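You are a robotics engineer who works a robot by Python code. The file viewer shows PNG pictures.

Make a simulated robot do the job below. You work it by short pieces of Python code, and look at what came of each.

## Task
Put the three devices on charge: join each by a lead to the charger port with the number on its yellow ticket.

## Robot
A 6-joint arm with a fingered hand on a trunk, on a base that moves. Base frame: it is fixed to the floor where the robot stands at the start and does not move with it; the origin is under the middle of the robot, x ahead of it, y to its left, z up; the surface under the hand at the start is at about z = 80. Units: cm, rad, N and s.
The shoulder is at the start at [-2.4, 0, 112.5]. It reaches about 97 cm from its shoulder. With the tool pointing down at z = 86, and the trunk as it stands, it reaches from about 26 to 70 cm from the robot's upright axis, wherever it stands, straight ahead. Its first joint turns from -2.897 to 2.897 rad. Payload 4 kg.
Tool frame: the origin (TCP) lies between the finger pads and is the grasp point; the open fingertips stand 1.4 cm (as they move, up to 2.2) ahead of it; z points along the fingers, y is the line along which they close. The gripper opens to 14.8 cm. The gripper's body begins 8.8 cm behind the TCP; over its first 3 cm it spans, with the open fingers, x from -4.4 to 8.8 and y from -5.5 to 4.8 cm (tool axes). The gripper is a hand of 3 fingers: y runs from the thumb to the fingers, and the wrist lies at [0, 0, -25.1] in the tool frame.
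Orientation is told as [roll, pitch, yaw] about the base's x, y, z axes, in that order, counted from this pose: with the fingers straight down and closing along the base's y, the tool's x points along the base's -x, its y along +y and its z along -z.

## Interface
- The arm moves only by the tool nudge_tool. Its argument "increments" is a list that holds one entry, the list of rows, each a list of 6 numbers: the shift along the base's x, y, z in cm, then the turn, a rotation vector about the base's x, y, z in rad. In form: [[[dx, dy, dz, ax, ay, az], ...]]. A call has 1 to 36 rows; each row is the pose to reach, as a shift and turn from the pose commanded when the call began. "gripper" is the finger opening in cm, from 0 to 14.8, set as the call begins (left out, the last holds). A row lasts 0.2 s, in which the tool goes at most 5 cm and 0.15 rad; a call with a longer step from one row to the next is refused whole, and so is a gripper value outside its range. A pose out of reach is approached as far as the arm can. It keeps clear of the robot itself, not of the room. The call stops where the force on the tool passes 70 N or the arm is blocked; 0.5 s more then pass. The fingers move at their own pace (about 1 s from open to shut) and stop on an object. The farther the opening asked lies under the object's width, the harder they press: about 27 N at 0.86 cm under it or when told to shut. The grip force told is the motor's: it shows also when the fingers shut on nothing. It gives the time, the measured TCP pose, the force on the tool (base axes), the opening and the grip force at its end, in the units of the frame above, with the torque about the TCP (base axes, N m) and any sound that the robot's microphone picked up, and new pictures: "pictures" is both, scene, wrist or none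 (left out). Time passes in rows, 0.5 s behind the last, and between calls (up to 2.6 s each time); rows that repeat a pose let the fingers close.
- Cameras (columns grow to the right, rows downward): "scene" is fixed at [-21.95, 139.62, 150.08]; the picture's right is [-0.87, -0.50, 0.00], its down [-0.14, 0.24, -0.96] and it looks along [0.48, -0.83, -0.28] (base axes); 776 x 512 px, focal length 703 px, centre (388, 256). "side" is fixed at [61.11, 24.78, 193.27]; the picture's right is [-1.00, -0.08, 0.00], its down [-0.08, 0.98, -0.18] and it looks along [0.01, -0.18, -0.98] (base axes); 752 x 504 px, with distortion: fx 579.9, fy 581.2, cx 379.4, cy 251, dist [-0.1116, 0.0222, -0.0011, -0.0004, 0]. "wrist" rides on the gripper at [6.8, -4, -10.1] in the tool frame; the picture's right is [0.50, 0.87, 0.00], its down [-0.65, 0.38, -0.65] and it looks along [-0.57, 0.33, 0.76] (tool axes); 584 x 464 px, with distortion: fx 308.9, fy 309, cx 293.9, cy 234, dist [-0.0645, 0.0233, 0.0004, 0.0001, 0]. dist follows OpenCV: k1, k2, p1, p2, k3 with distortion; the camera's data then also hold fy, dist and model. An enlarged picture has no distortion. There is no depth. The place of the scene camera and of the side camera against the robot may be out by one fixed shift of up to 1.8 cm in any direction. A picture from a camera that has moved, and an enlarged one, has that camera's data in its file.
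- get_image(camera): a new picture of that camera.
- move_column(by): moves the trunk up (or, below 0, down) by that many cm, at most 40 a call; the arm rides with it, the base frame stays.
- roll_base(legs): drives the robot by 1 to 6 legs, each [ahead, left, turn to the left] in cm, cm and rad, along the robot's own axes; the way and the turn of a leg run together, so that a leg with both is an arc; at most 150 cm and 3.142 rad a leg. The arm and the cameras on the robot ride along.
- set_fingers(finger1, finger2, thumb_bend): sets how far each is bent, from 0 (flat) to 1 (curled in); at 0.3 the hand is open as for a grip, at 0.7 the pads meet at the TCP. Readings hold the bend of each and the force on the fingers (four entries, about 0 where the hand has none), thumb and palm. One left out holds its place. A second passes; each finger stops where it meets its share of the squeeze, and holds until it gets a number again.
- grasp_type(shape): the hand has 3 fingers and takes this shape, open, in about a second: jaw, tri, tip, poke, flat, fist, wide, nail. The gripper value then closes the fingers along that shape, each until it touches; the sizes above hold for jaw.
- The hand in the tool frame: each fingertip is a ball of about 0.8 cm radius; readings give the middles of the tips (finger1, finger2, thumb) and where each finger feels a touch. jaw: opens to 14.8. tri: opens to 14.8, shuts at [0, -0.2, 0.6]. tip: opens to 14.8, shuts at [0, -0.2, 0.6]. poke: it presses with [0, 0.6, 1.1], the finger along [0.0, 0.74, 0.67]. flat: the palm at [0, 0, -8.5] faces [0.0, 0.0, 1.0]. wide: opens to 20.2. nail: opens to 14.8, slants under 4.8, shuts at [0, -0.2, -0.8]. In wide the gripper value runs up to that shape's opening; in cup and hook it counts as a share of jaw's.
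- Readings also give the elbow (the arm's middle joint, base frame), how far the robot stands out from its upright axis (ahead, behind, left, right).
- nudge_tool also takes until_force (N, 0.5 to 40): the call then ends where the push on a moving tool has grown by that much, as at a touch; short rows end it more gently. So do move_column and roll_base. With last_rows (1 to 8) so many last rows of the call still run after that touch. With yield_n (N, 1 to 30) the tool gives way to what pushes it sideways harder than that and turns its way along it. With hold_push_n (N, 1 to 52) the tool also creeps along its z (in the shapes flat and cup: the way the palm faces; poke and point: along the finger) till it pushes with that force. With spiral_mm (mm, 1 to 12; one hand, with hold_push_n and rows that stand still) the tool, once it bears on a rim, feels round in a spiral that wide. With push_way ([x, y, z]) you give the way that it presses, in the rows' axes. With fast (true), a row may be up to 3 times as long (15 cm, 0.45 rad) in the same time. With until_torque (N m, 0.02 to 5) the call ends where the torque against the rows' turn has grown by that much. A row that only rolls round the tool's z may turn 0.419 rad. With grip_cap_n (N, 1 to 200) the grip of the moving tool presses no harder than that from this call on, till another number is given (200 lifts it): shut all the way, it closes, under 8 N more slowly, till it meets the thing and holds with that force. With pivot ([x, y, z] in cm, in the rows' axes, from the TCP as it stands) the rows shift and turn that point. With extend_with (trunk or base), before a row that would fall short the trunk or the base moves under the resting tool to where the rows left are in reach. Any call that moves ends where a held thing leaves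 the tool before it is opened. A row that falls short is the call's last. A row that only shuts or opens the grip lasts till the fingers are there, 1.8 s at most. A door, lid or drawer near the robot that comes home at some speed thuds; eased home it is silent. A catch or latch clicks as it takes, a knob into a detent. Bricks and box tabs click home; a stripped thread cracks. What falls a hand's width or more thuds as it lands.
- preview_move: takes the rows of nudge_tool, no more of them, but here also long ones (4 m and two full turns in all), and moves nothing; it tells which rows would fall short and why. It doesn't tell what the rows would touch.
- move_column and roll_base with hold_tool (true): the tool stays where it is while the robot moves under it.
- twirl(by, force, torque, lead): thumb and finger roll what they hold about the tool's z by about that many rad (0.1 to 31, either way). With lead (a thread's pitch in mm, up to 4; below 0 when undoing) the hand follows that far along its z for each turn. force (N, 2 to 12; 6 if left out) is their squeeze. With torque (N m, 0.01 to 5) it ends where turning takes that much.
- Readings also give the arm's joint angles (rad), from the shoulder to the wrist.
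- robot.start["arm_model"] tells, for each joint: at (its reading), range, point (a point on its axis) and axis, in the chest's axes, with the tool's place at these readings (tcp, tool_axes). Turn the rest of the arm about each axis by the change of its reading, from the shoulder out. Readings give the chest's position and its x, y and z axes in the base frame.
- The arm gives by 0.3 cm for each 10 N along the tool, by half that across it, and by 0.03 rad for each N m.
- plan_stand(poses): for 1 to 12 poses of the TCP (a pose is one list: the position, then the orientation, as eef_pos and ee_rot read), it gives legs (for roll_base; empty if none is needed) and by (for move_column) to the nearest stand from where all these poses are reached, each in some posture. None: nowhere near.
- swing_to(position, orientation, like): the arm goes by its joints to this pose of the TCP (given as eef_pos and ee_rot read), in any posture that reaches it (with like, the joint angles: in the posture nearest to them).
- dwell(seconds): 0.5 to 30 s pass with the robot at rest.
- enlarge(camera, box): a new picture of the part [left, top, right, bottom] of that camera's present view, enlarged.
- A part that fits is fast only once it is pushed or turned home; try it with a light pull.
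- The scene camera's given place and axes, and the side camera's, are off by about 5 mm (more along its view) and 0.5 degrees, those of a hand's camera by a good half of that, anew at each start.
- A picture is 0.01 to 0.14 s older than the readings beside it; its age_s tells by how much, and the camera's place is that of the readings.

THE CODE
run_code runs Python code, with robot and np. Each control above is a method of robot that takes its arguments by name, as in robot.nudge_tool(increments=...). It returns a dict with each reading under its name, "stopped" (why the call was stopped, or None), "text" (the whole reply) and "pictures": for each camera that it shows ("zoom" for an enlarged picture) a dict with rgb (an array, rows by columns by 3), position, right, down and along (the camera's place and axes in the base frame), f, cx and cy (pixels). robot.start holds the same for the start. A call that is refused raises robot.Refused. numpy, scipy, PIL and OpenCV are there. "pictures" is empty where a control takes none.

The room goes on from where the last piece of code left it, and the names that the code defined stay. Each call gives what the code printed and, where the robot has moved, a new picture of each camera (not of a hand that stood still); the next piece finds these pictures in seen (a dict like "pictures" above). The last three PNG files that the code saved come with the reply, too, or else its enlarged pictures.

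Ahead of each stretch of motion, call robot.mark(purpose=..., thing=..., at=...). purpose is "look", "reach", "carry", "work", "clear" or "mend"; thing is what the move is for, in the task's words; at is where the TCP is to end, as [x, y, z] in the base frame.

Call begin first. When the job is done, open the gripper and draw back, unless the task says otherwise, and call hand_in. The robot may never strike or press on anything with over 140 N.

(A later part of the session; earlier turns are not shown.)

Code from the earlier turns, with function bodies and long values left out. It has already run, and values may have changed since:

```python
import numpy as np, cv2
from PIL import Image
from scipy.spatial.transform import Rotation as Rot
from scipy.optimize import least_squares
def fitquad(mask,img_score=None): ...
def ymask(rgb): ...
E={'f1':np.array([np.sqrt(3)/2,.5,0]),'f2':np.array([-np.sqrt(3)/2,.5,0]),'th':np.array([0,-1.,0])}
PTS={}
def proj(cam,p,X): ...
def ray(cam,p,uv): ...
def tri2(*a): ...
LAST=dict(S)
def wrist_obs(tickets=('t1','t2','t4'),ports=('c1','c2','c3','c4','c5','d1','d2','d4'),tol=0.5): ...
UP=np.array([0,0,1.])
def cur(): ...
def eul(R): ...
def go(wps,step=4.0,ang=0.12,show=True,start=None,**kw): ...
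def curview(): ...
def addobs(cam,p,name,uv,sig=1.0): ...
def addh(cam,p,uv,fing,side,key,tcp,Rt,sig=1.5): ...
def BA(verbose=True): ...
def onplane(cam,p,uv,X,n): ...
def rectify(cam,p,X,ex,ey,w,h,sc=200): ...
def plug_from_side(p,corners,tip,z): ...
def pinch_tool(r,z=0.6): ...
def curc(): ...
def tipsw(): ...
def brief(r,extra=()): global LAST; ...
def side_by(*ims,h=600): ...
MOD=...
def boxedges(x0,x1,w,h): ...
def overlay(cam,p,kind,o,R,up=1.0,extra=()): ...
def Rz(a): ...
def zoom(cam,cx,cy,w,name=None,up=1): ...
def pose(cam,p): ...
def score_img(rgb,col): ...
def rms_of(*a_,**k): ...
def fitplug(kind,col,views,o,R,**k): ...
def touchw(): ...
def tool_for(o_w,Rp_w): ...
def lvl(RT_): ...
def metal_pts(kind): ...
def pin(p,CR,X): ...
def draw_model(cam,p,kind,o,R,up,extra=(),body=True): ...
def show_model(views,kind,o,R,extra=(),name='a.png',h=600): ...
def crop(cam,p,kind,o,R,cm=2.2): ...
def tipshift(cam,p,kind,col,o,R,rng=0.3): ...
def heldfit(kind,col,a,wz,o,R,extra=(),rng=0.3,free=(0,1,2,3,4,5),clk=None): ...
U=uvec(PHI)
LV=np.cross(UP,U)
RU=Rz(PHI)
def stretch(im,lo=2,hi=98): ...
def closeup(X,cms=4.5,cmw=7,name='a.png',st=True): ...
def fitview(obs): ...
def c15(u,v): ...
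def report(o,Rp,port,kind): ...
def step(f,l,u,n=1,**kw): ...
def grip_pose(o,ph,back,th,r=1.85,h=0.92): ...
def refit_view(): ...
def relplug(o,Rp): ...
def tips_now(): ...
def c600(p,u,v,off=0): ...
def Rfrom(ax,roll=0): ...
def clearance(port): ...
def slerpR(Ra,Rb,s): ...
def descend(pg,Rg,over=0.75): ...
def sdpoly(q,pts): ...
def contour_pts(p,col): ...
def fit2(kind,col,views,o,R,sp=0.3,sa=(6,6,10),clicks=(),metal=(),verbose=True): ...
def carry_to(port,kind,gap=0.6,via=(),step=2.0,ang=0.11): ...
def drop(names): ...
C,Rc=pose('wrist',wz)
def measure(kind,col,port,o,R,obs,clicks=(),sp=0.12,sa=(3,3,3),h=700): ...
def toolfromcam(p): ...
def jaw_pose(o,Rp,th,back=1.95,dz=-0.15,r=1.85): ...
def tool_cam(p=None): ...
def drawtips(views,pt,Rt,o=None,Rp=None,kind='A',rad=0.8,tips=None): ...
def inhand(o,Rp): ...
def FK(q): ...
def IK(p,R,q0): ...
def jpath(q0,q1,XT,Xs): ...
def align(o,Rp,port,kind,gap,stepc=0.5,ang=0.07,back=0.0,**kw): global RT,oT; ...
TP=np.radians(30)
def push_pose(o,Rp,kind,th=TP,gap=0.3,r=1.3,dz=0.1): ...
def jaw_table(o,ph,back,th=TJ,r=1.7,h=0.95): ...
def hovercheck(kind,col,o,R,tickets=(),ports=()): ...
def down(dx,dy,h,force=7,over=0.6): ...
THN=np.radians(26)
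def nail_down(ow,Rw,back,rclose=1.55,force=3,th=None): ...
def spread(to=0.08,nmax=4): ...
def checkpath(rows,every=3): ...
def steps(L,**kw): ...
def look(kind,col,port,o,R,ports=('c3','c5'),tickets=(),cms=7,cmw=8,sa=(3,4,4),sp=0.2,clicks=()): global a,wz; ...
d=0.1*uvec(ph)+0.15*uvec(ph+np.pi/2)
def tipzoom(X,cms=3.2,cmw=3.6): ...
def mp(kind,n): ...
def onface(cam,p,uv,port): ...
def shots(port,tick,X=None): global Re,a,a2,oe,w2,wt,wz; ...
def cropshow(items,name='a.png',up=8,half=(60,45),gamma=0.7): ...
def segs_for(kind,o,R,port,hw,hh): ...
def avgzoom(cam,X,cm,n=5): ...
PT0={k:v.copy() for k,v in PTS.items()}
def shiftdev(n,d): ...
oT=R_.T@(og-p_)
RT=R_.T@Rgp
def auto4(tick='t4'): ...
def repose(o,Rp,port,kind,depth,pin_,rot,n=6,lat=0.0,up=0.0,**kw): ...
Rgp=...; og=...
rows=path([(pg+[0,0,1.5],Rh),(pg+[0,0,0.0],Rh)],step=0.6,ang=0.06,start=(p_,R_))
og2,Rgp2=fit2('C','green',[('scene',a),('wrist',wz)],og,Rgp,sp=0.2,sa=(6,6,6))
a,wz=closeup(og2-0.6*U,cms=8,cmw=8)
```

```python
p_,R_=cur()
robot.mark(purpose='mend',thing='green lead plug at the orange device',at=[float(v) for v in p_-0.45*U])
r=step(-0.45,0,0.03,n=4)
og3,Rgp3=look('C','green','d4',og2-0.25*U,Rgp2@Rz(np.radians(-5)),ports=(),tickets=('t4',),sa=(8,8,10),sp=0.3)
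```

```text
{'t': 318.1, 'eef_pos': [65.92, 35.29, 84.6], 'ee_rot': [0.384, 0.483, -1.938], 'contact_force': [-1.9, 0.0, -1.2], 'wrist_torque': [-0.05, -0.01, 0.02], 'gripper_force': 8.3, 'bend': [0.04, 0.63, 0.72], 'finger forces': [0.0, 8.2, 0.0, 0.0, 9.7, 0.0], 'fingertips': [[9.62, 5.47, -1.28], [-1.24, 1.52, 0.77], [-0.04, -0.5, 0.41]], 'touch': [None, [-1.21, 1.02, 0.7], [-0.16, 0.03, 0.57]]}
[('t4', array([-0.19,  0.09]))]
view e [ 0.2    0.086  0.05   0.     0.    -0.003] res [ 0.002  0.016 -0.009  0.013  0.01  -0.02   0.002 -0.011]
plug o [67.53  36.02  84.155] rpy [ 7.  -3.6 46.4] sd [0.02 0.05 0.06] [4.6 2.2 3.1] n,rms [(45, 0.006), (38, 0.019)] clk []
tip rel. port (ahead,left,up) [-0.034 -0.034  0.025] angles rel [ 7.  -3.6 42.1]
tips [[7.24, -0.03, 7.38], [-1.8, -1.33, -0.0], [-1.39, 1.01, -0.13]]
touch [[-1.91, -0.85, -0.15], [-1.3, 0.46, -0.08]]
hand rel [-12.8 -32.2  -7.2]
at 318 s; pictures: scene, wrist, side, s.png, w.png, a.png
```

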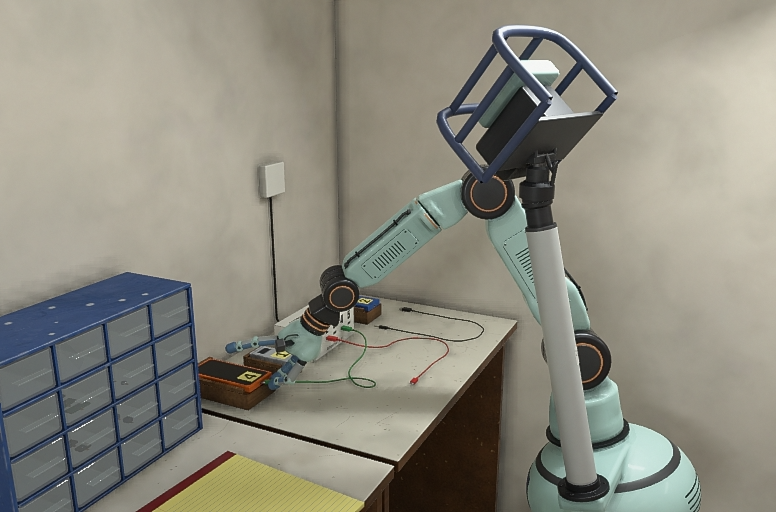

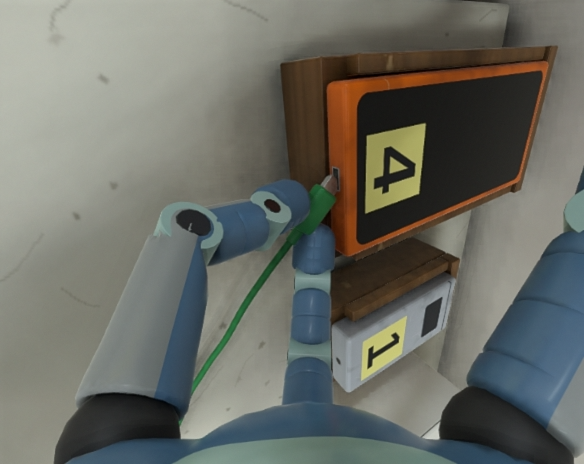

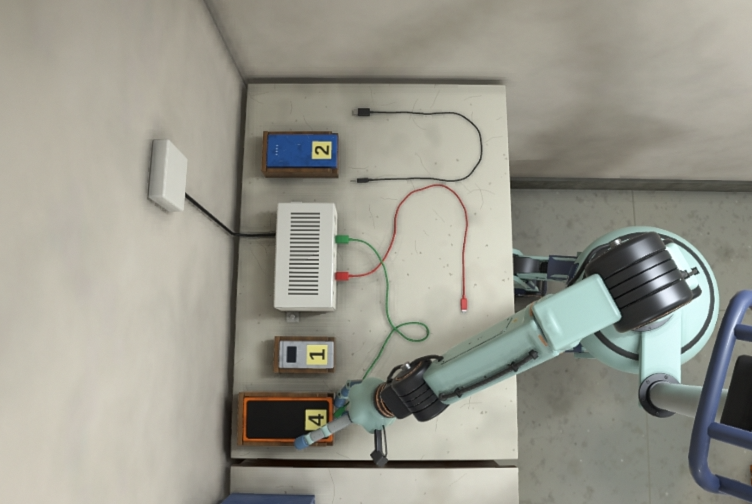

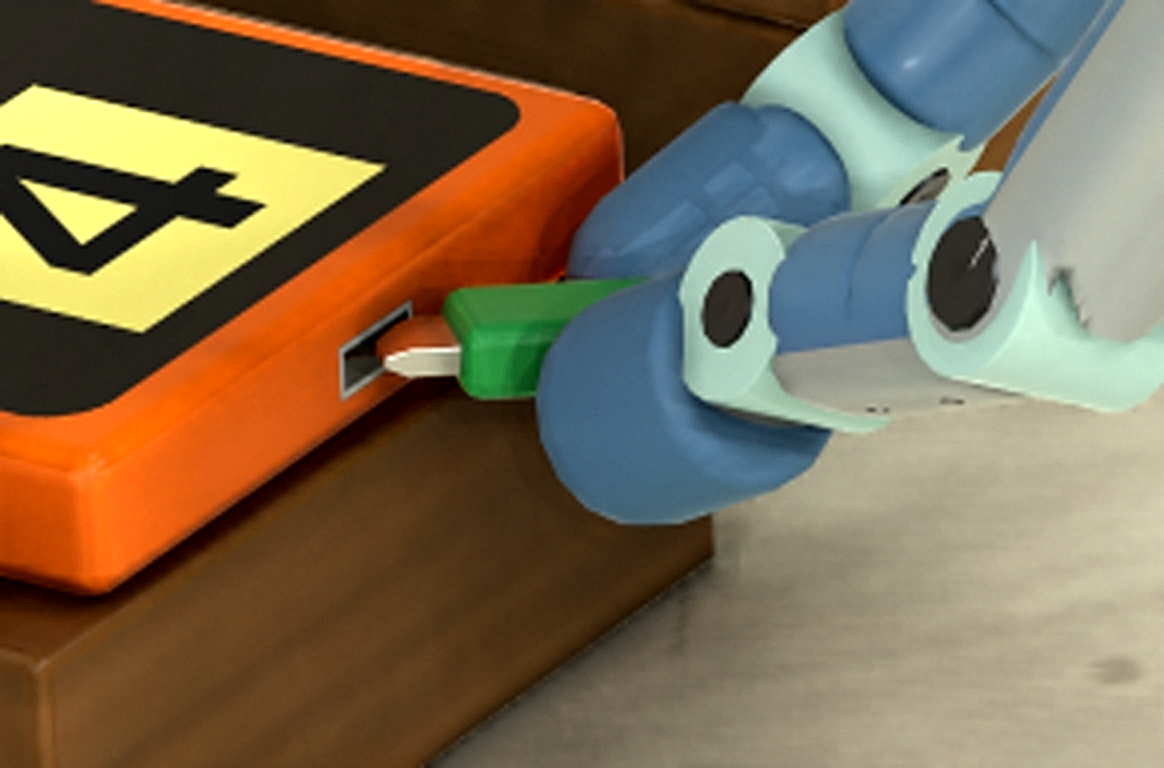

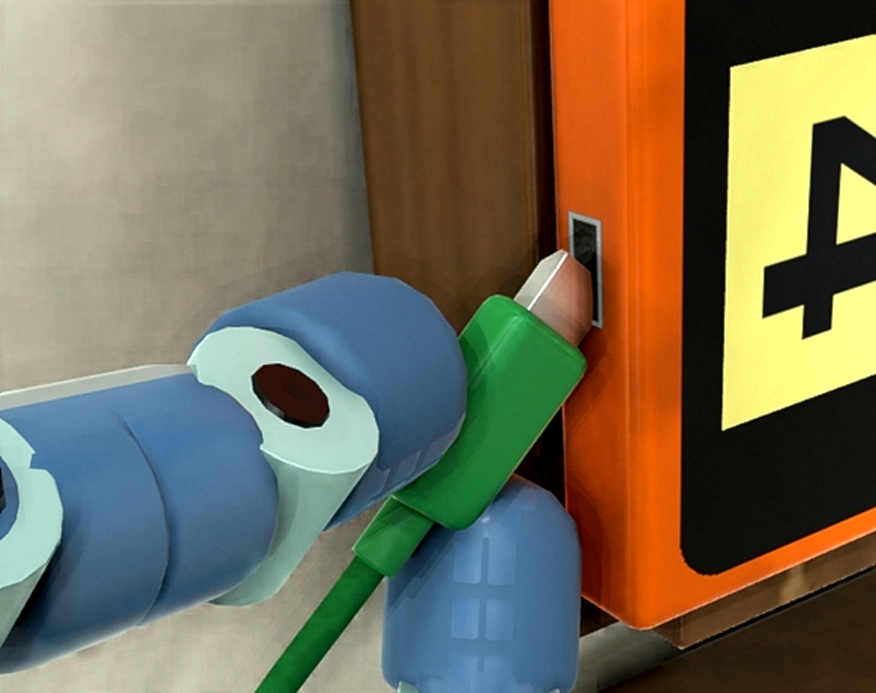

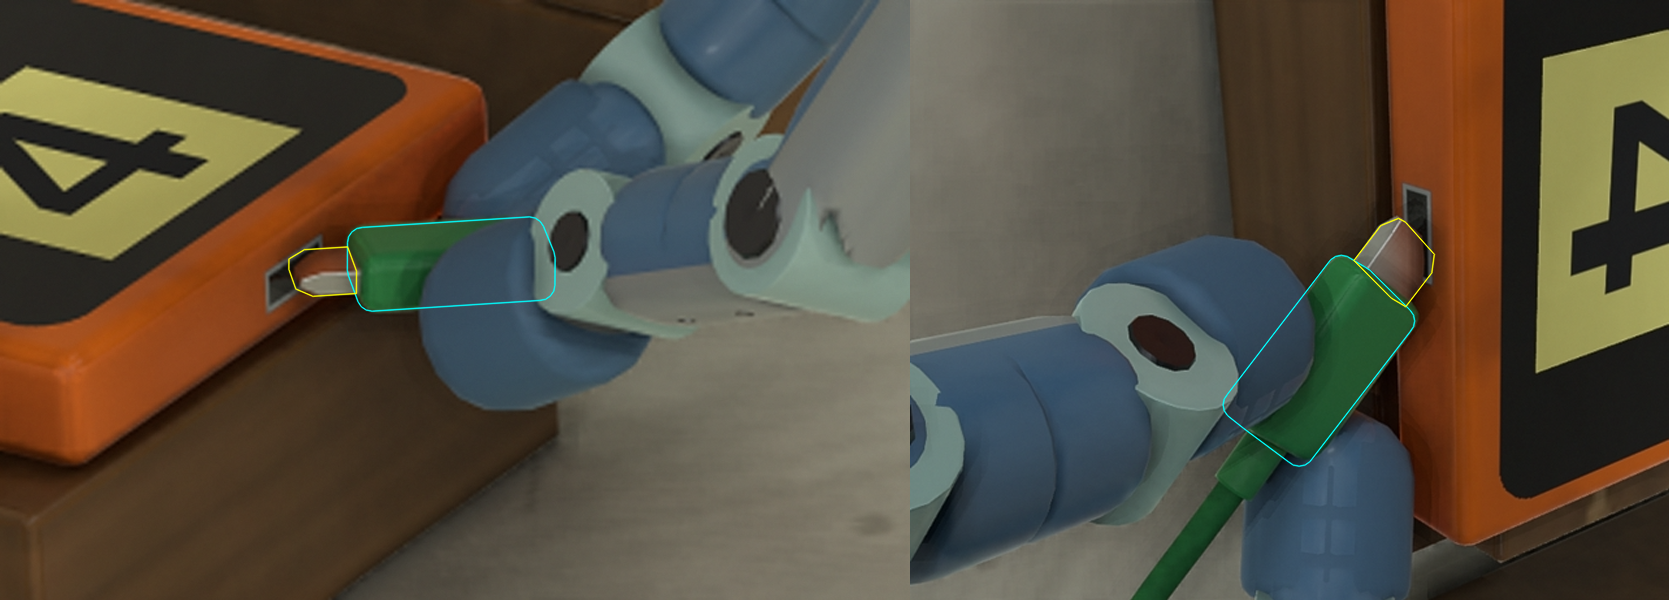

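```python
Rtmp=RU@Rot.from_euler('xyz',[3.5,-4.5,42.1],degrees=True).as_matrix()
rows=align(og3,Rtmp,'d4','C',gap=0.45,ang=0.07,back=0.35)
ok=checkpath(rows)
print(np.round(rows,2))
```

```text
n 11 q end [-0.744  0.403  0.     1.573 -0.857  0.909  2.399] f1 tip [ 6.237 -0.482  7.254]
wrist [[-0.49, 0.29, 1.42], [-0.81, 0.45, 1.93], [-0.89, 0.68, 2.23], [-0.87, 0.87, 2.37]] min|q5| 0.2924038770036941 max dq 0.18546852560030103
every row is in reach
fingertips at the last pose, as now bent (base frame): [[74.1, 36.2, 91.5], [65.0, 34.7, 84.1], [65.3, 37.1, 84.2]]
[[-0.13  0.08  0.01 -0.01  0.   -0.04]
 [-0.3   0.19  0.02 -0.01  0.01 -0.1 ]
 [-0.48  0.33  0.03 -0.02  0.01 -0.17]
 [-0.64  0.49  0.05 -0.03  0.02 -0.24]
 [-0.77  0.67  0.06 -0.04  0.02 -0.33]
 [-0.84  0.86  0.07 -0.05  0.03 -0.41]
 [-0.85  1.05  0.08 -0.06  0.03 -0.49]
 [-0.82  1.23  0.08 -0.07  0.04 -0.57]
 [-0.75  1.39  0.09 -0.08  0.04 -0.64]
 [-0.68  1.53  0.09 -0.09  0.04 -0.69]
 [-0.62  1.62  0.09 -0.09  0.05 -0.74]]
at 318 s; pictures: scene, wrist, side
```

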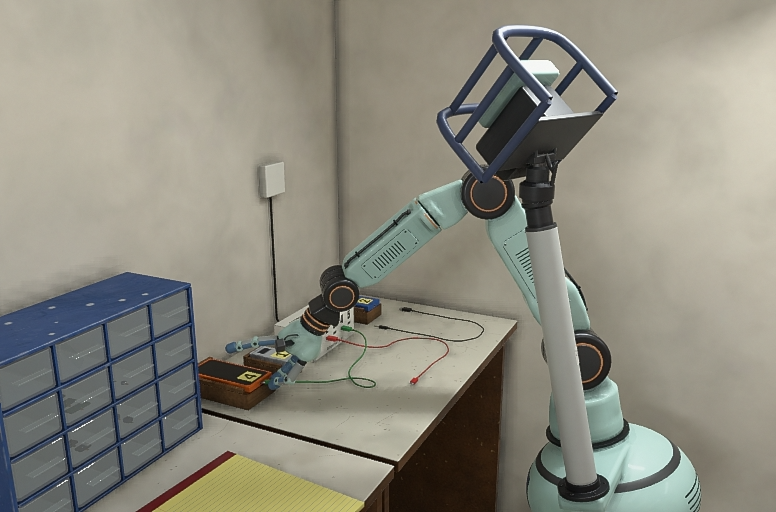

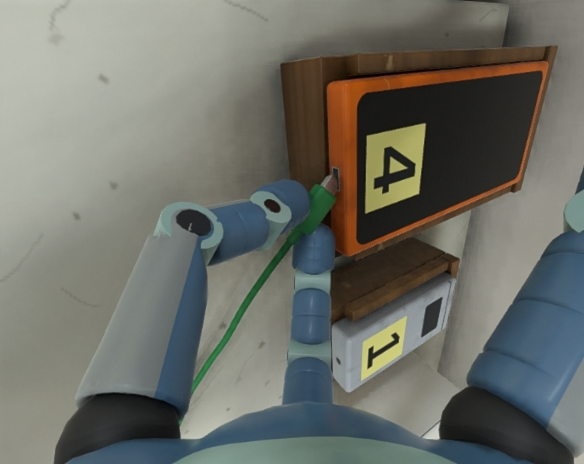

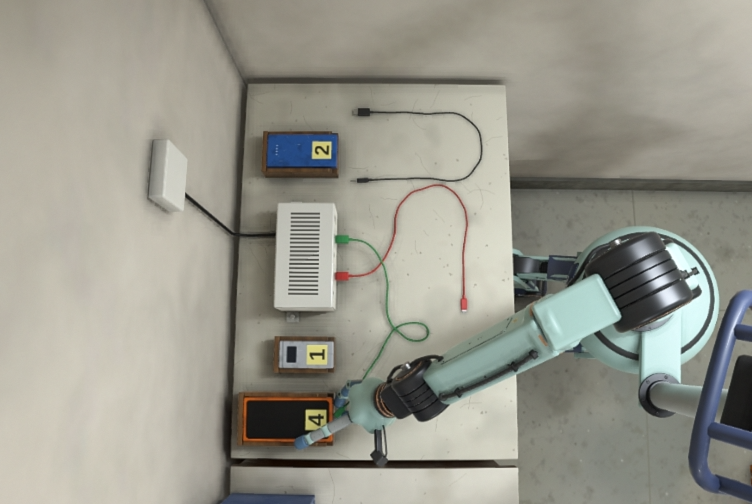

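```python
rows=align(og3,Rtmp,'d4','C',gap=-0.08,ang=0.06,back=0.0)
print(len(rows)); rows=rows[:7]
p_,R_=cur()
robot.mark(purpose='work',thing='green lead plug into the orange device',at=[float(v) for v in p_+np.array(rows[-1][:3])])
r=brief(robot.nudge_tool(increments=[rows],until_force=4))
p_,R_=cur(); oe=p_+R_@oT; Re=R_@RT
og4,Rgp4=look('C','green','d4',oe,Re,ports=(),tickets=('t4',),sa=(6,6,8),sp=0.3)
```

```text
n 13 q end [-0.738  0.412  0.     1.555 -0.851  0.91   2.386] f1 tip [ 6.767 -0.482  7.254]
13
{'t': 319.9, 'eef_pos': [65.56, 36.11, 84.69], 'ee_rot': [0.388, 0.43, -2.343], 'contact_force': [-2.2, 2.3, 0.2], 'wrist_torque': [0.01, 0.04, 0.04], 'gripper_force': 9.9, 'bend': [0.04, 0.62, 0.73], 'finger forces': [0.1, 8.3, 0.0, 0.0, 11.4, 0.0], 'fingertips': [[9.62, 5.47, -1.28], [-1.52, 1.53, 0.87], [0.04, -0.32, 0.3]], 'touch': [None, [-1.35, 1.21, 0.59], [-0.22, 0.1, 0.56]]}
[('t4', array([-0.05,  0.17]))]
view e [ 0.187  0.075 -0.101  0.001 -0.    -0.003] res [ 0.007  0.012 -0.007  0.018  0.006 -0.024 -0.004 -0.01 ]
plug o [67.24  36.2   84.313] rpy [10.7 -1.6 27.5] sd [0.04 0.1  0.1 ] [4.  3.6 4.3] n,rms [(6, 0.009), (49, 0.025)] clk []
tip rel. port (ahead,left,up) [-0.192 -0.015  0.159] angles rel [10.7 -1.6 23.2]
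tips [[7.36, -0.0, 7.27], [-1.98, -1.4, -0.16], [-1.15, 0.94, -0.12]]
touch [[-2.0, -0.96, -0.04], [-1.19, 0.39, -0.2]]
hand rel [-18.8 -32.9  -8.3]
at 320 s; pictures: scene, wrist, side, s.png, w.png, a.png
```

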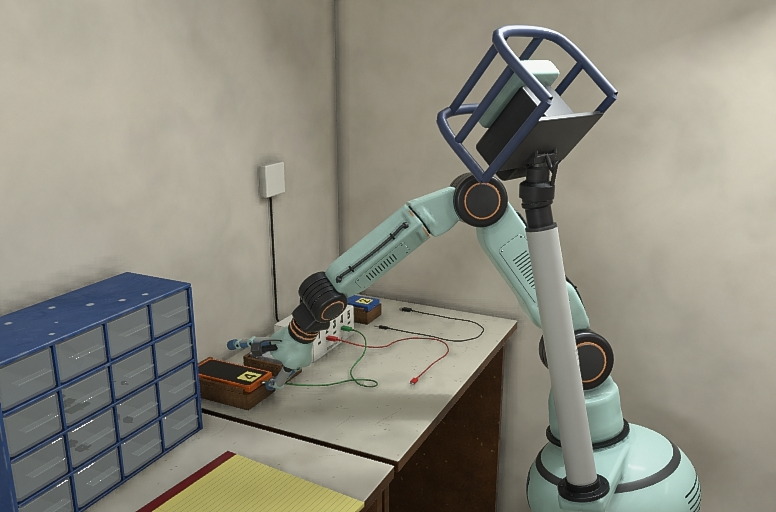

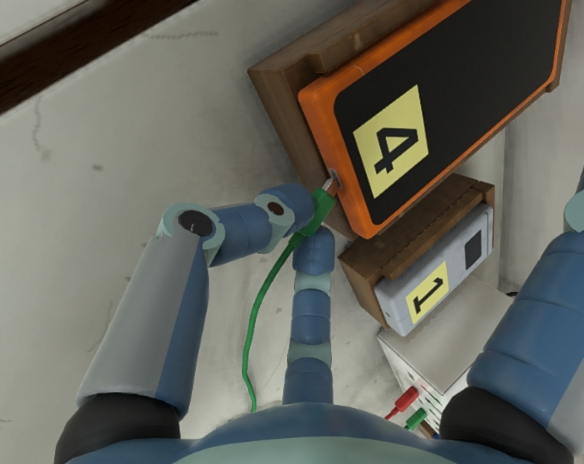

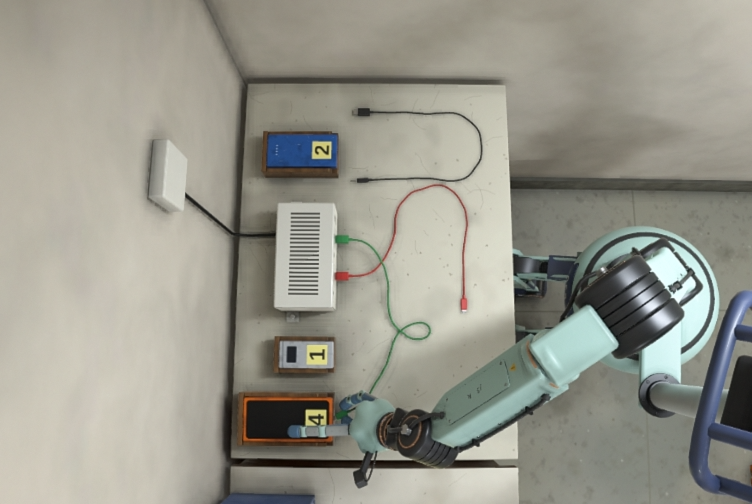

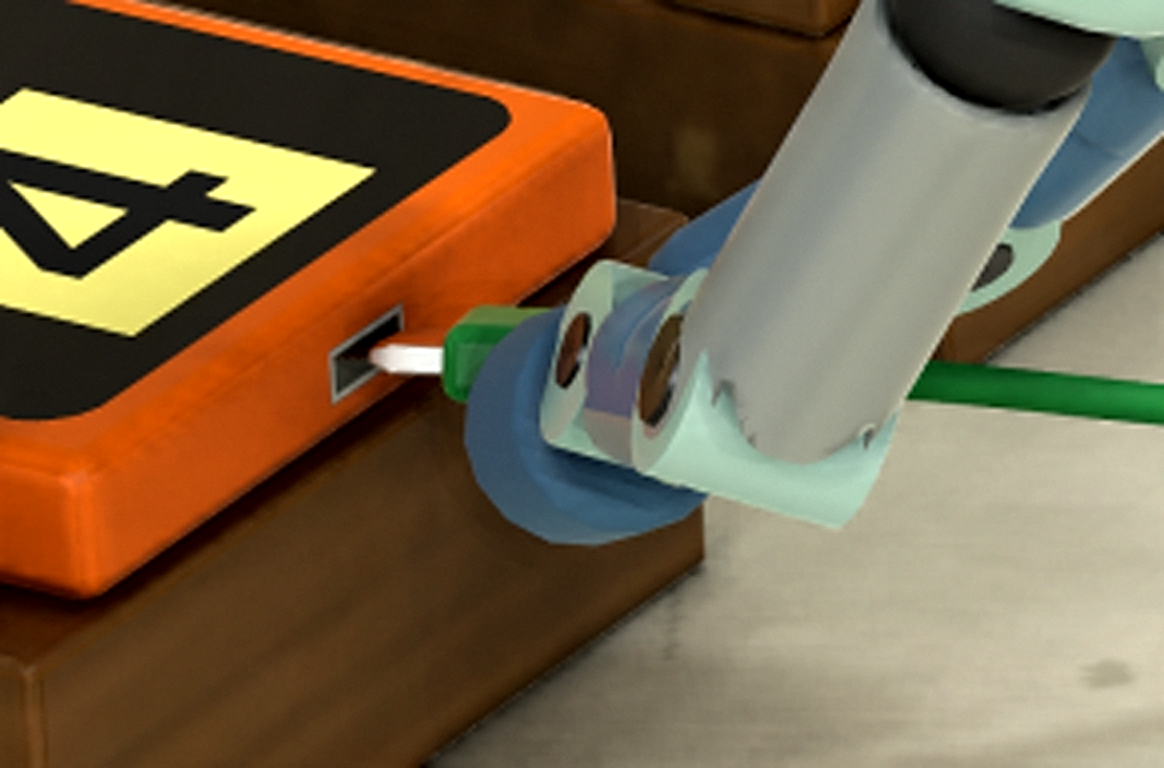

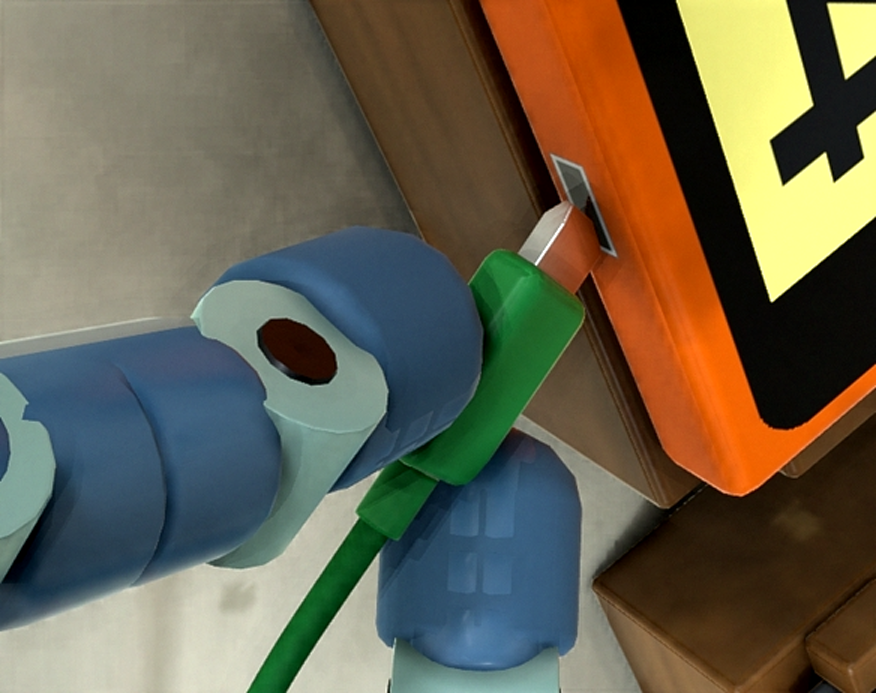

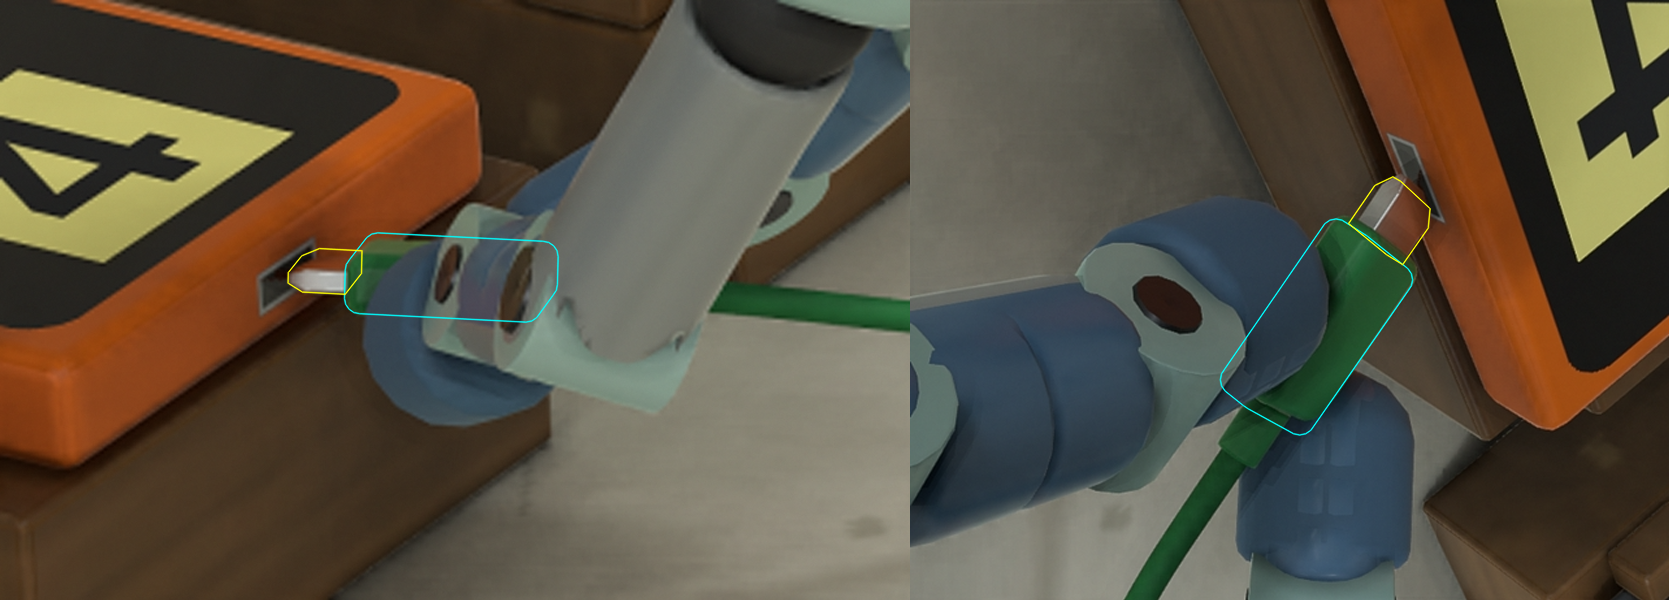

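```python
a2,w2=tipzoom(PTS['d4']-0.7*U,cms=3.2,cmw=4.5)
```

```text
at 320 s; pictures: s.png, w.png
```

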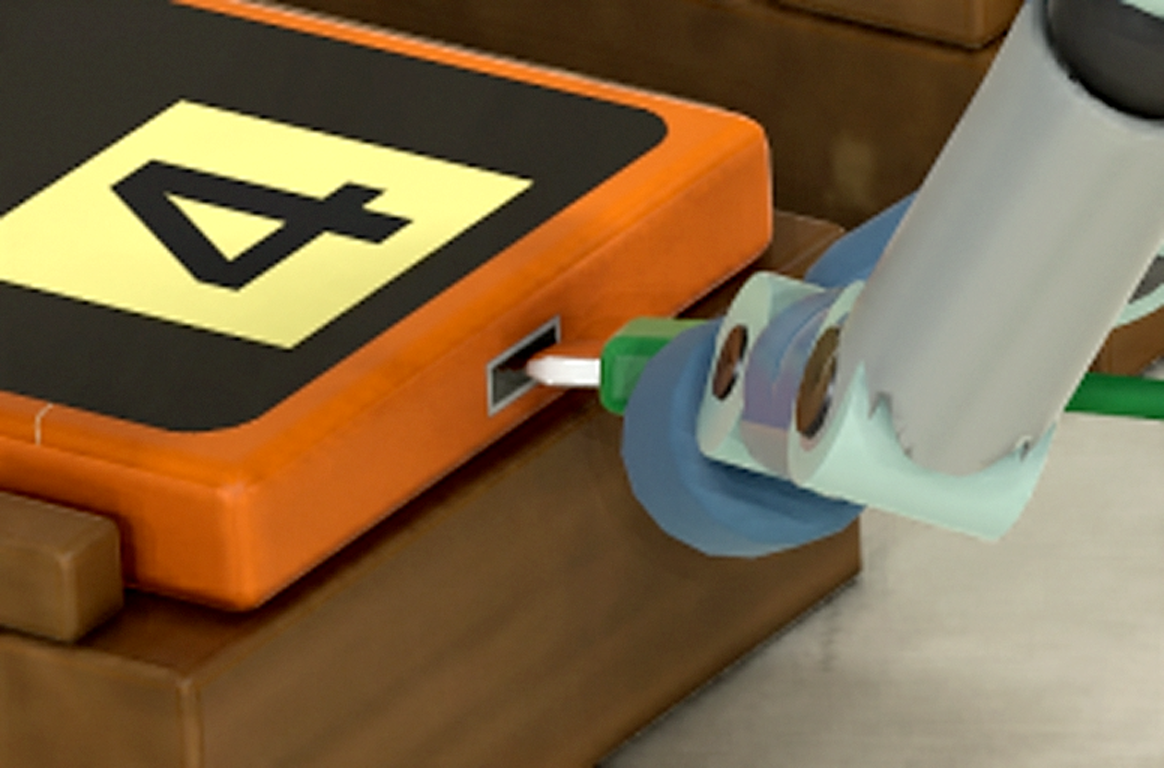

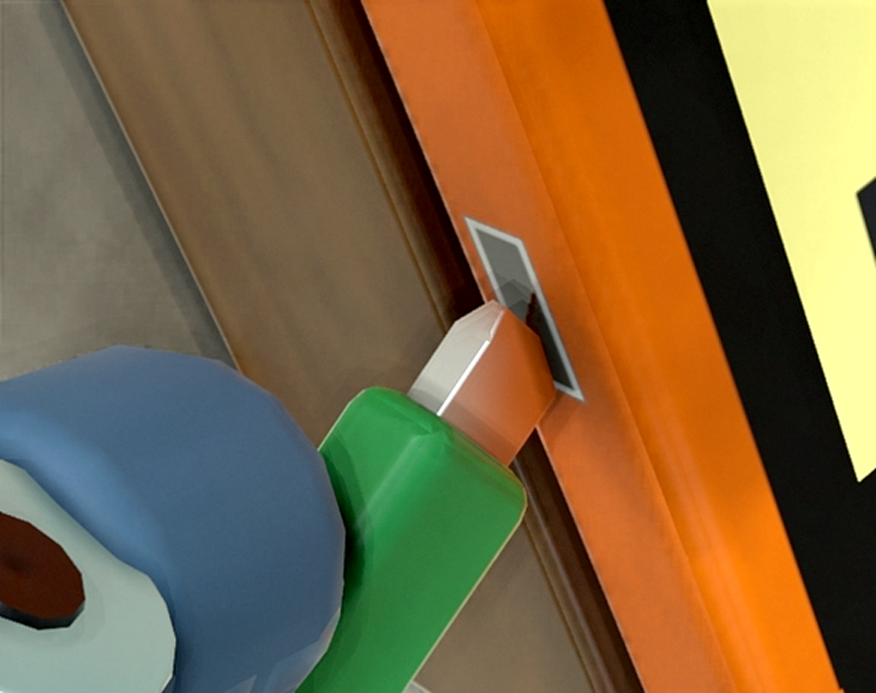

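```python
ck=[('wrist',w2,mp('C',n),c15(*uv)) for n,uv in dict(tlc=(489,340),tlf=(506,309),blf=(493,300),blc=(455,323),trc=(556,393),trf=(541,342)).items()]
ck+=[('scene',a2,mp('C',n),c15(*uv)) for n,uv in dict(tlc=(549,359),blc=(549,386),tlf=(527,365),blf=(527,376)).items()]
og4,Rgp4=fit2('C','green',[('scene',a),('wrist',wz)],og4,Rgp4,sp=0.3,sa=(10,10,10),clicks=ck)
report(og4,Rgp4,'d4','C'); inhand(og4,Rgp4)
for n in ('trf','trc','brc','tlf','tlc'): print(n,np.round((og4+Rgp4@np.array(mp('C',n))-PTS['d4'])@RU,3))
S=segs_for('C',og4,Rgp4,'d4',0.55,0.245)
cropshow([('scene',a2,PTS['d4']-0.4*U,S),('wrist',w2,PTS['d4']-0.4*U,S)],up=6,half=(65,50))
```

```text
plug o [67.416 36.065 84.102] rpy [22.1 -3.7 32.7] sd [0.01 0.04 0.03] [1.2 0.9 1.1] n,rms [(15, 0.017), (53, 0.019)] clk [ 0.    0.04 -0.01  0.04 -0.04  0.03 -0.02  0.01 -0.04 -0.03  0.05  0.04 -0.04 -0.01 -0.06  0.02 -0.02 -0.01 -0.03  0.02]
tip rel. port (ahead,left,up) [-0.054 -0.11  -0.029] angles rel [22.1 -3.7 28.4]
tips [[7.4, 1.01, 7.24], [-2.17, -0.93, 0.25], [-1.11, 1.28, -0.19]]
touch [[-2.15, -0.47, 0.27], [-1.21, 0.73, -0.16]]
hand rel [-32.7 -33.8  -6.3]
trf [ 0.111 -0.405 -0.101]
trc [-0.001 -0.579 -0.078]
brc [-0.034 -0.486 -0.318]
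tlf [-0.203  0.142  0.154]
tlc [-0.389  0.096  0.237]
at 320 s; pictures: a.png
```

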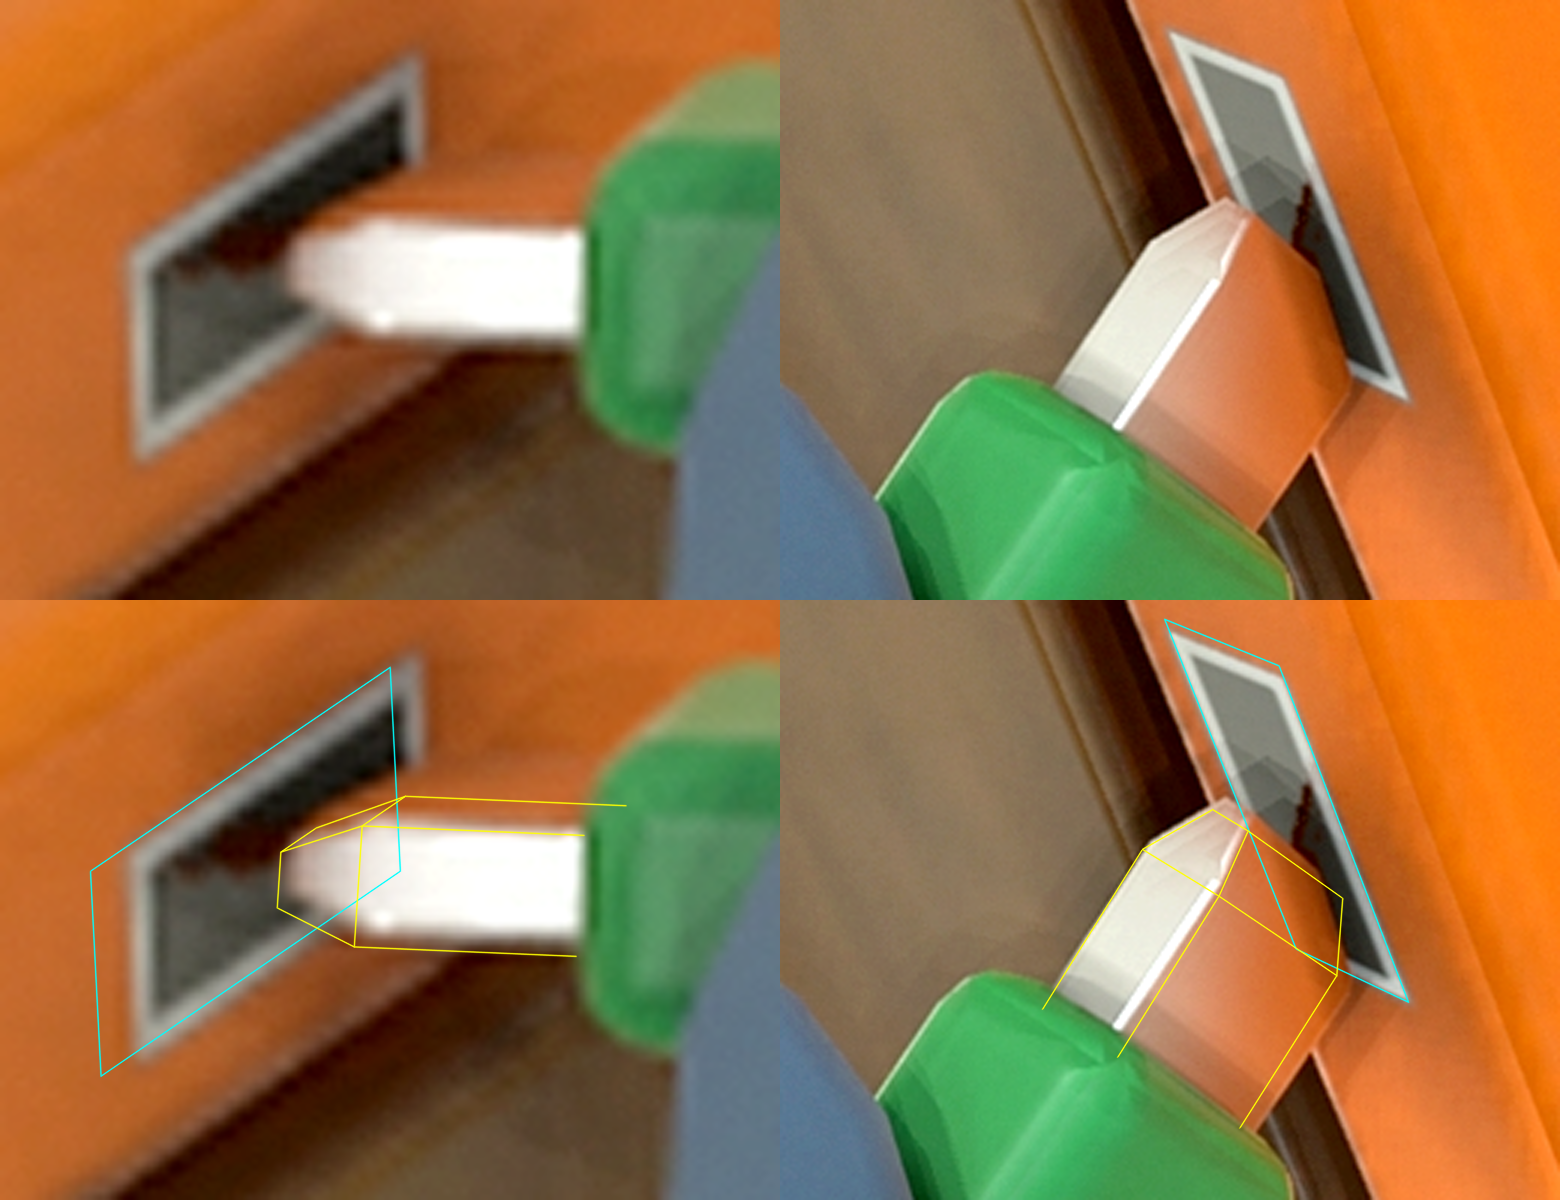

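```python
pz=avgzoom('scene',PTS['d4']+1.5*U,4,n=4)
ks=['t4'+k for k in ('fl','fr','nl','nr')]; X0=np.array([PT0[k] for k in ks])
q=fitquad(ymask(pz['rgb'])); pr=proj('scene',pz,X0); j=[np.argmin(np.linalg.norm(q-x,axis=1)) for x in pr]; q=q[j]
print(np.round(q-pr,2))
def devX(X,x): return PT0['d4']+(X-PT0['d4'])@Rz(x[2]).T+x[0]*U+x[1]*LV
fr=lambda sy,sz:PT0['d4']+sy*0.55*LV+sz*0.245*UP
fc=[(fr(1,1),c15(486,368)),(fr(1,-1),c15(489,416)),(fr(-1,1),c15(560,317))]
def res(x):
    return np.r_[(proj('scene',pz,devX(X0,x))-q).ravel(),np.concatenate([proj('scene',a2,devX(X[None],x))[0]-uv for X,uv in fc]),x[2]/0.02]
s=least_squares(res,np.zeros(3)); print(s.x,np.round(s.fun,1))
print(PTS['d4']-PT0['d4'])
Image.fromarray(pz['rgb']).save('a.png')
```

```text
[[ 1.72 -0.83]
 [-0.3  -1.41]
 [ 3.1  -3.12]
 [ 1.83 -3.17]]
[ 0.01  -0.078  0.009] [ 0.3 -0.1  0.4  0.   0.5  1.1 -0.4  0.8 -0.2 -1.3 -0.4  0.9 -0.2 -1.4  0.4]
[0.045 0.003 0.   ]
at 320 s; pictures: a.png
```

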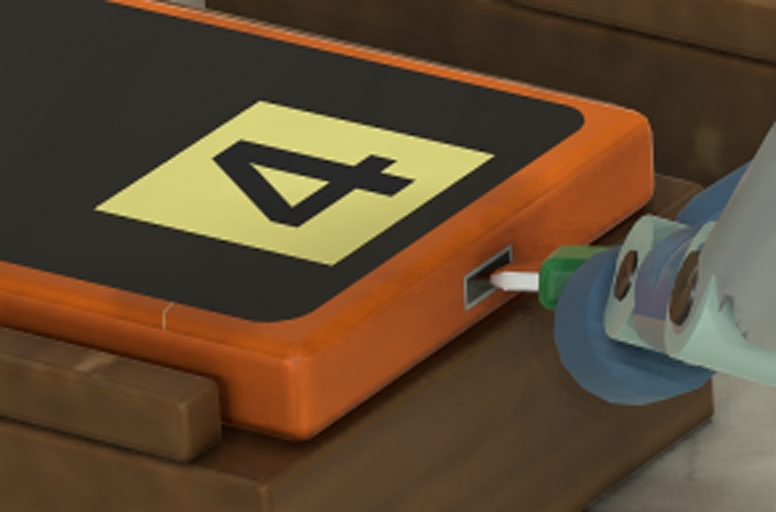

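```python
for k in ks+['d4']: PTS[k]=devX(PT0[k][None],s.x)[0]
refit_view()
og4,Rgp4=fit2('C','green',[('scene',a),('wrist',wz)],og4,Rgp4,sp=0.3,sa=(10,10,10),clicks=ck)
report(og4,Rgp4,'d4','C'); inhand(og4,Rgp4)
for n in ('trf','brf','trc','brc','tlf','tlc'): print(n,np.round((og4+Rgp4@np.array(mp('C',n))-PTS['d4'])@RU,3))
rows=align(og4,Rgp4,'d4','C',gap=-0.1,ang=0.06,back=0.0)
checkpath(rows)
p_,R_=tool_cam(); pe=p_+np.array(rows[-1][:3]); Re_=Rot.from_rotvec(rows[-1][3:]).as_matrix()@R_
for nm,X in dict(thj1=E['th']*7+[0,0,-8],thj2=E['th']*5.5+[0,0,-3.6],thj3=E['th']*3.8+[0,0,-1.4],f2j2=E['f2']*5.3+[0,0,-4.3],cam=np.array([6.8,-4,-10.1]),wrist=np.array([0,0,-25.])).items(): print(nm,np.round(pe+Re_@X,1))
```

```text
view e [ 0.155  0.012 -0.095 -0.     0.    -0.   ] res [-0.002  0.008 -0.002  0.002  0.001 -0.005  0.005 -0.008]
plug o [67.402 36.012 84.098] rpy [21.4 -2.1 31.2] sd [0.01 0.04 0.02] [1.3 0.8 1.1] n,rms [(13, 0.015), (54, 0.015)] clk [ 0.01  0.01 -0.    0.01 -0.03  0.   -0.01 -0.02 -0.04 -0.03  0.06  0.04 -0.01 -0.02 -0.02  0.01  0.01 -0.01  0.    0.02]
tip rel. port (ahead,left,up) [-0.028 -0.098 -0.051] angles rel [21.4 -2.1 26.9]
tips [[7.24, 1.18, 7.37], [-2.15, -1.01, 0.21], [-1.18, 1.25, -0.18]]
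touch [[-2.15, -0.55, 0.24], [-1.26, 0.7, -0.16]]
hand rel [-31.7 -34.6  -4.8]
trf [ 0.128 -0.398 -0.118]
brf [ 0.111 -0.358 -0.23 ]
trc [ 0.011 -0.57  -0.089]
brc [-0.024 -0.481 -0.331]
tlf [-0.167  0.162  0.129]
tlc [-0.353  0.123  0.217]
n 11 q end [-0.834  0.636  0.     1.297 -0.998  1.336  2.453] f1 tip [6.676 1.184 7.372]
wrist [[-0.89, 0.64, 2.17], [-0.96, 0.84, 2.31], [-0.99, 1.09, 2.41], [-1.0, 1.29, 2.45]] min|q5| 0.6355593537247688 max dq 0.08455092725387414
every row is in reach
fingertips at the last pose, as now bent (base frame): [[74.5, 38.0, 91.5], [65.4, 35.0, 84.4], [66.1, 37.4, 84.0]]
thj1 [61.2 46.9 85.4]
thj2 [63.5 43.4 83.3]
thj3 [64.8 41.  82.9]
f2j2 [60.4 35.9 87.9]
cam [66.5 48.6 90.7]
wrist [ 54.1  50.7 101.9]
at 320 s; pictures: scene, wrist, side
```

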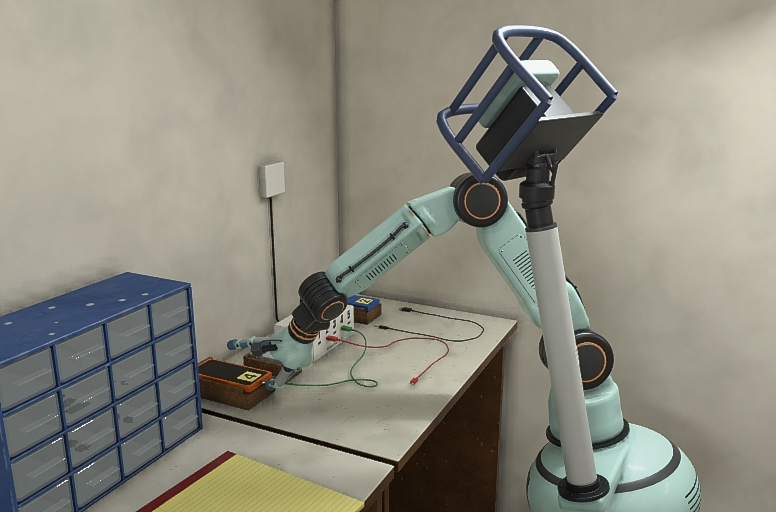

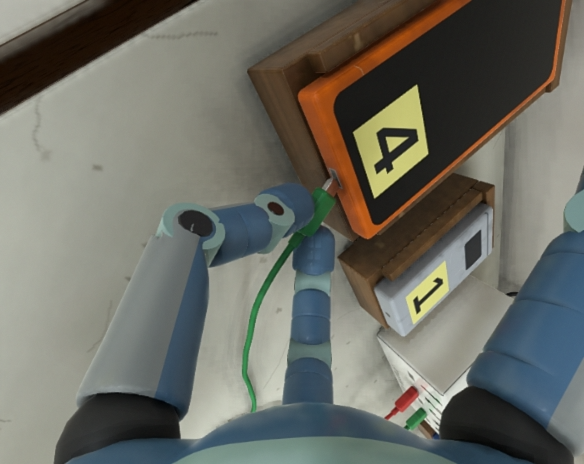

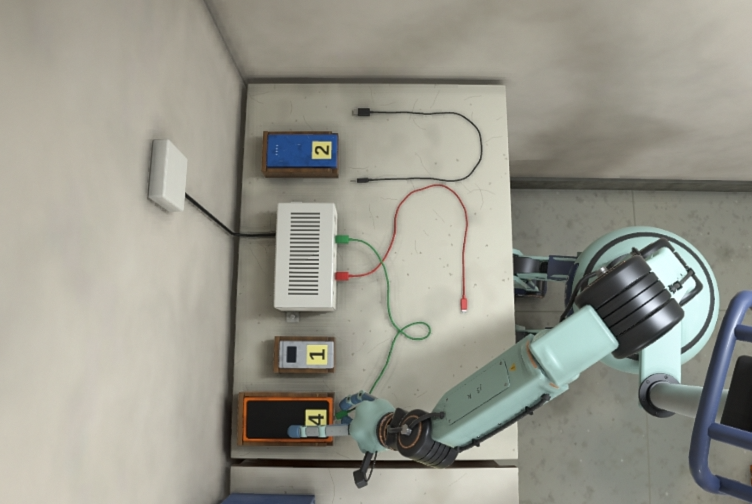

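```python
ps=zoom('scene',180,350,240); pd=zoom('side',330,460,160)
Image.fromarray(ps['rgb']).save('s.png'); Image.fromarray(pd['rgb']).save('w.png')
def tri2(l):
    A=np.zeros((3,3)); b=np.zeros(3)
    for cam,p,uv in l:
        C,d=ray(cam,p,np.array(uv,float)); d=d[0]/np.linalg.norm(d[0]); M=np.eye(3)-np.outer(d,d); A+=M; b+=M@C
    return np.linalg.solve(A,b)
print(tri2([('scene',seen['scene'],(191,284)),('side',seen['side'],(315,494))]))
C,d=ray('scene',seen['scene'],np.array([202.,428])); print(C+d[0]*(80-C[2])/d[0][2])
for k in (0,2,4): print(np.round(pe+Re_@(np.array([6.8,-4,-10.1])+k*np.array([.57,-.33,-.76])),1))
```

```text
Traceback (most recent call last):
  File "code237", line 2, in <module>
    ps=zoom('scene',180,350,240); pd=zoom('side',330,460,160)
                                     ~~~~^^^^^^^^^^^^^^^^^^^^
  File "code30", line 4, in zoom
    p=dict(_zoom0(cam,cx,cy,w,name)); p['tcp']=np.array(LAST['eef_pos']); return p
           ~~~~~~^^^^^^^^^^^^^^^^^^
  File "code2", line 5, in zoom
    p=robot.enlarge(camera=cam,box=[cx-w/2,cy-h/2,cx+w/2,cy+h/2])['pictures']['zoom']
      ~~~~~~~~~~~~~^^^^^^^^^^^^^^^^^^^^^^^^^^^^^^^^^^^^^^^^^^^^^^
Refused: 513.6170212765958 is not a number from 0 to 504
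at 320 s; pictures: 1182_zoom.png
```

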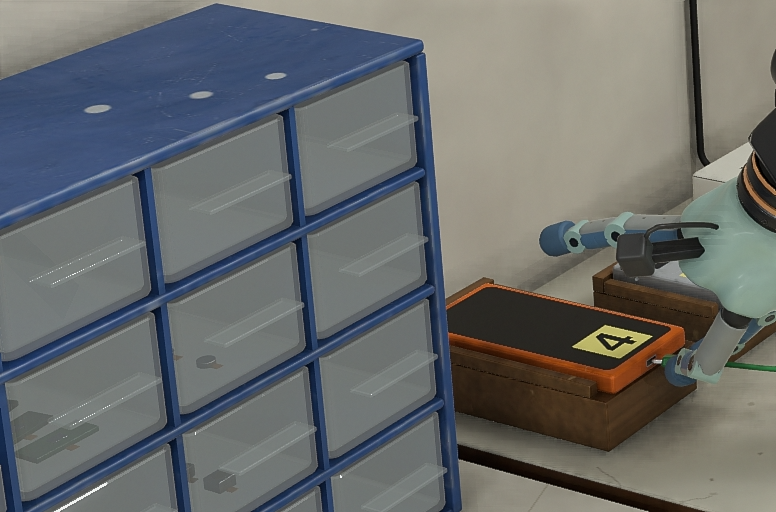

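```python
pd=zoom('side',330,445,160); Image.fromarray(pd['rgb']).save('w.png')
def tri2(l):
    A=np.zeros((3,3)); b=np.zeros(3)
    for cam,p,uv in l:
        C,d=ray(cam,p,np.array(uv,float)); d=d[0]/np.linalg.norm(d[0]); M=np.eye(3)-np.outer(d,d); A+=M; b+=M@C
    return np.linalg.solve(A,b)
print(tri2([('scene',seen['scene'],(191,284)),('side',seen['side'],(315,494))]))
C,d=ray('scene',seen['scene'],np.array([202.,428])); print(C+d[0]*(80-C[2])/d[0][2])
for k in (0,2,4): print(np.round(pe+Re_@(np.array([6.8,-4,-10.1])+k*np.array([.57,-.33,-.76])),1))
p_,R_=tool_cam(); print('now',p_+R_@[6.8,-4,-10.1])
```

```text
[ 70.484  46.951 107.983]
[70.763 51.247 80.   ]
[66.5 48.6 90.7]
[66.7 50.4 91.7]
[66.8 52.2 92.6]
now [62.391 43.514 94.646]
at 320 s; pictures: w.png
```

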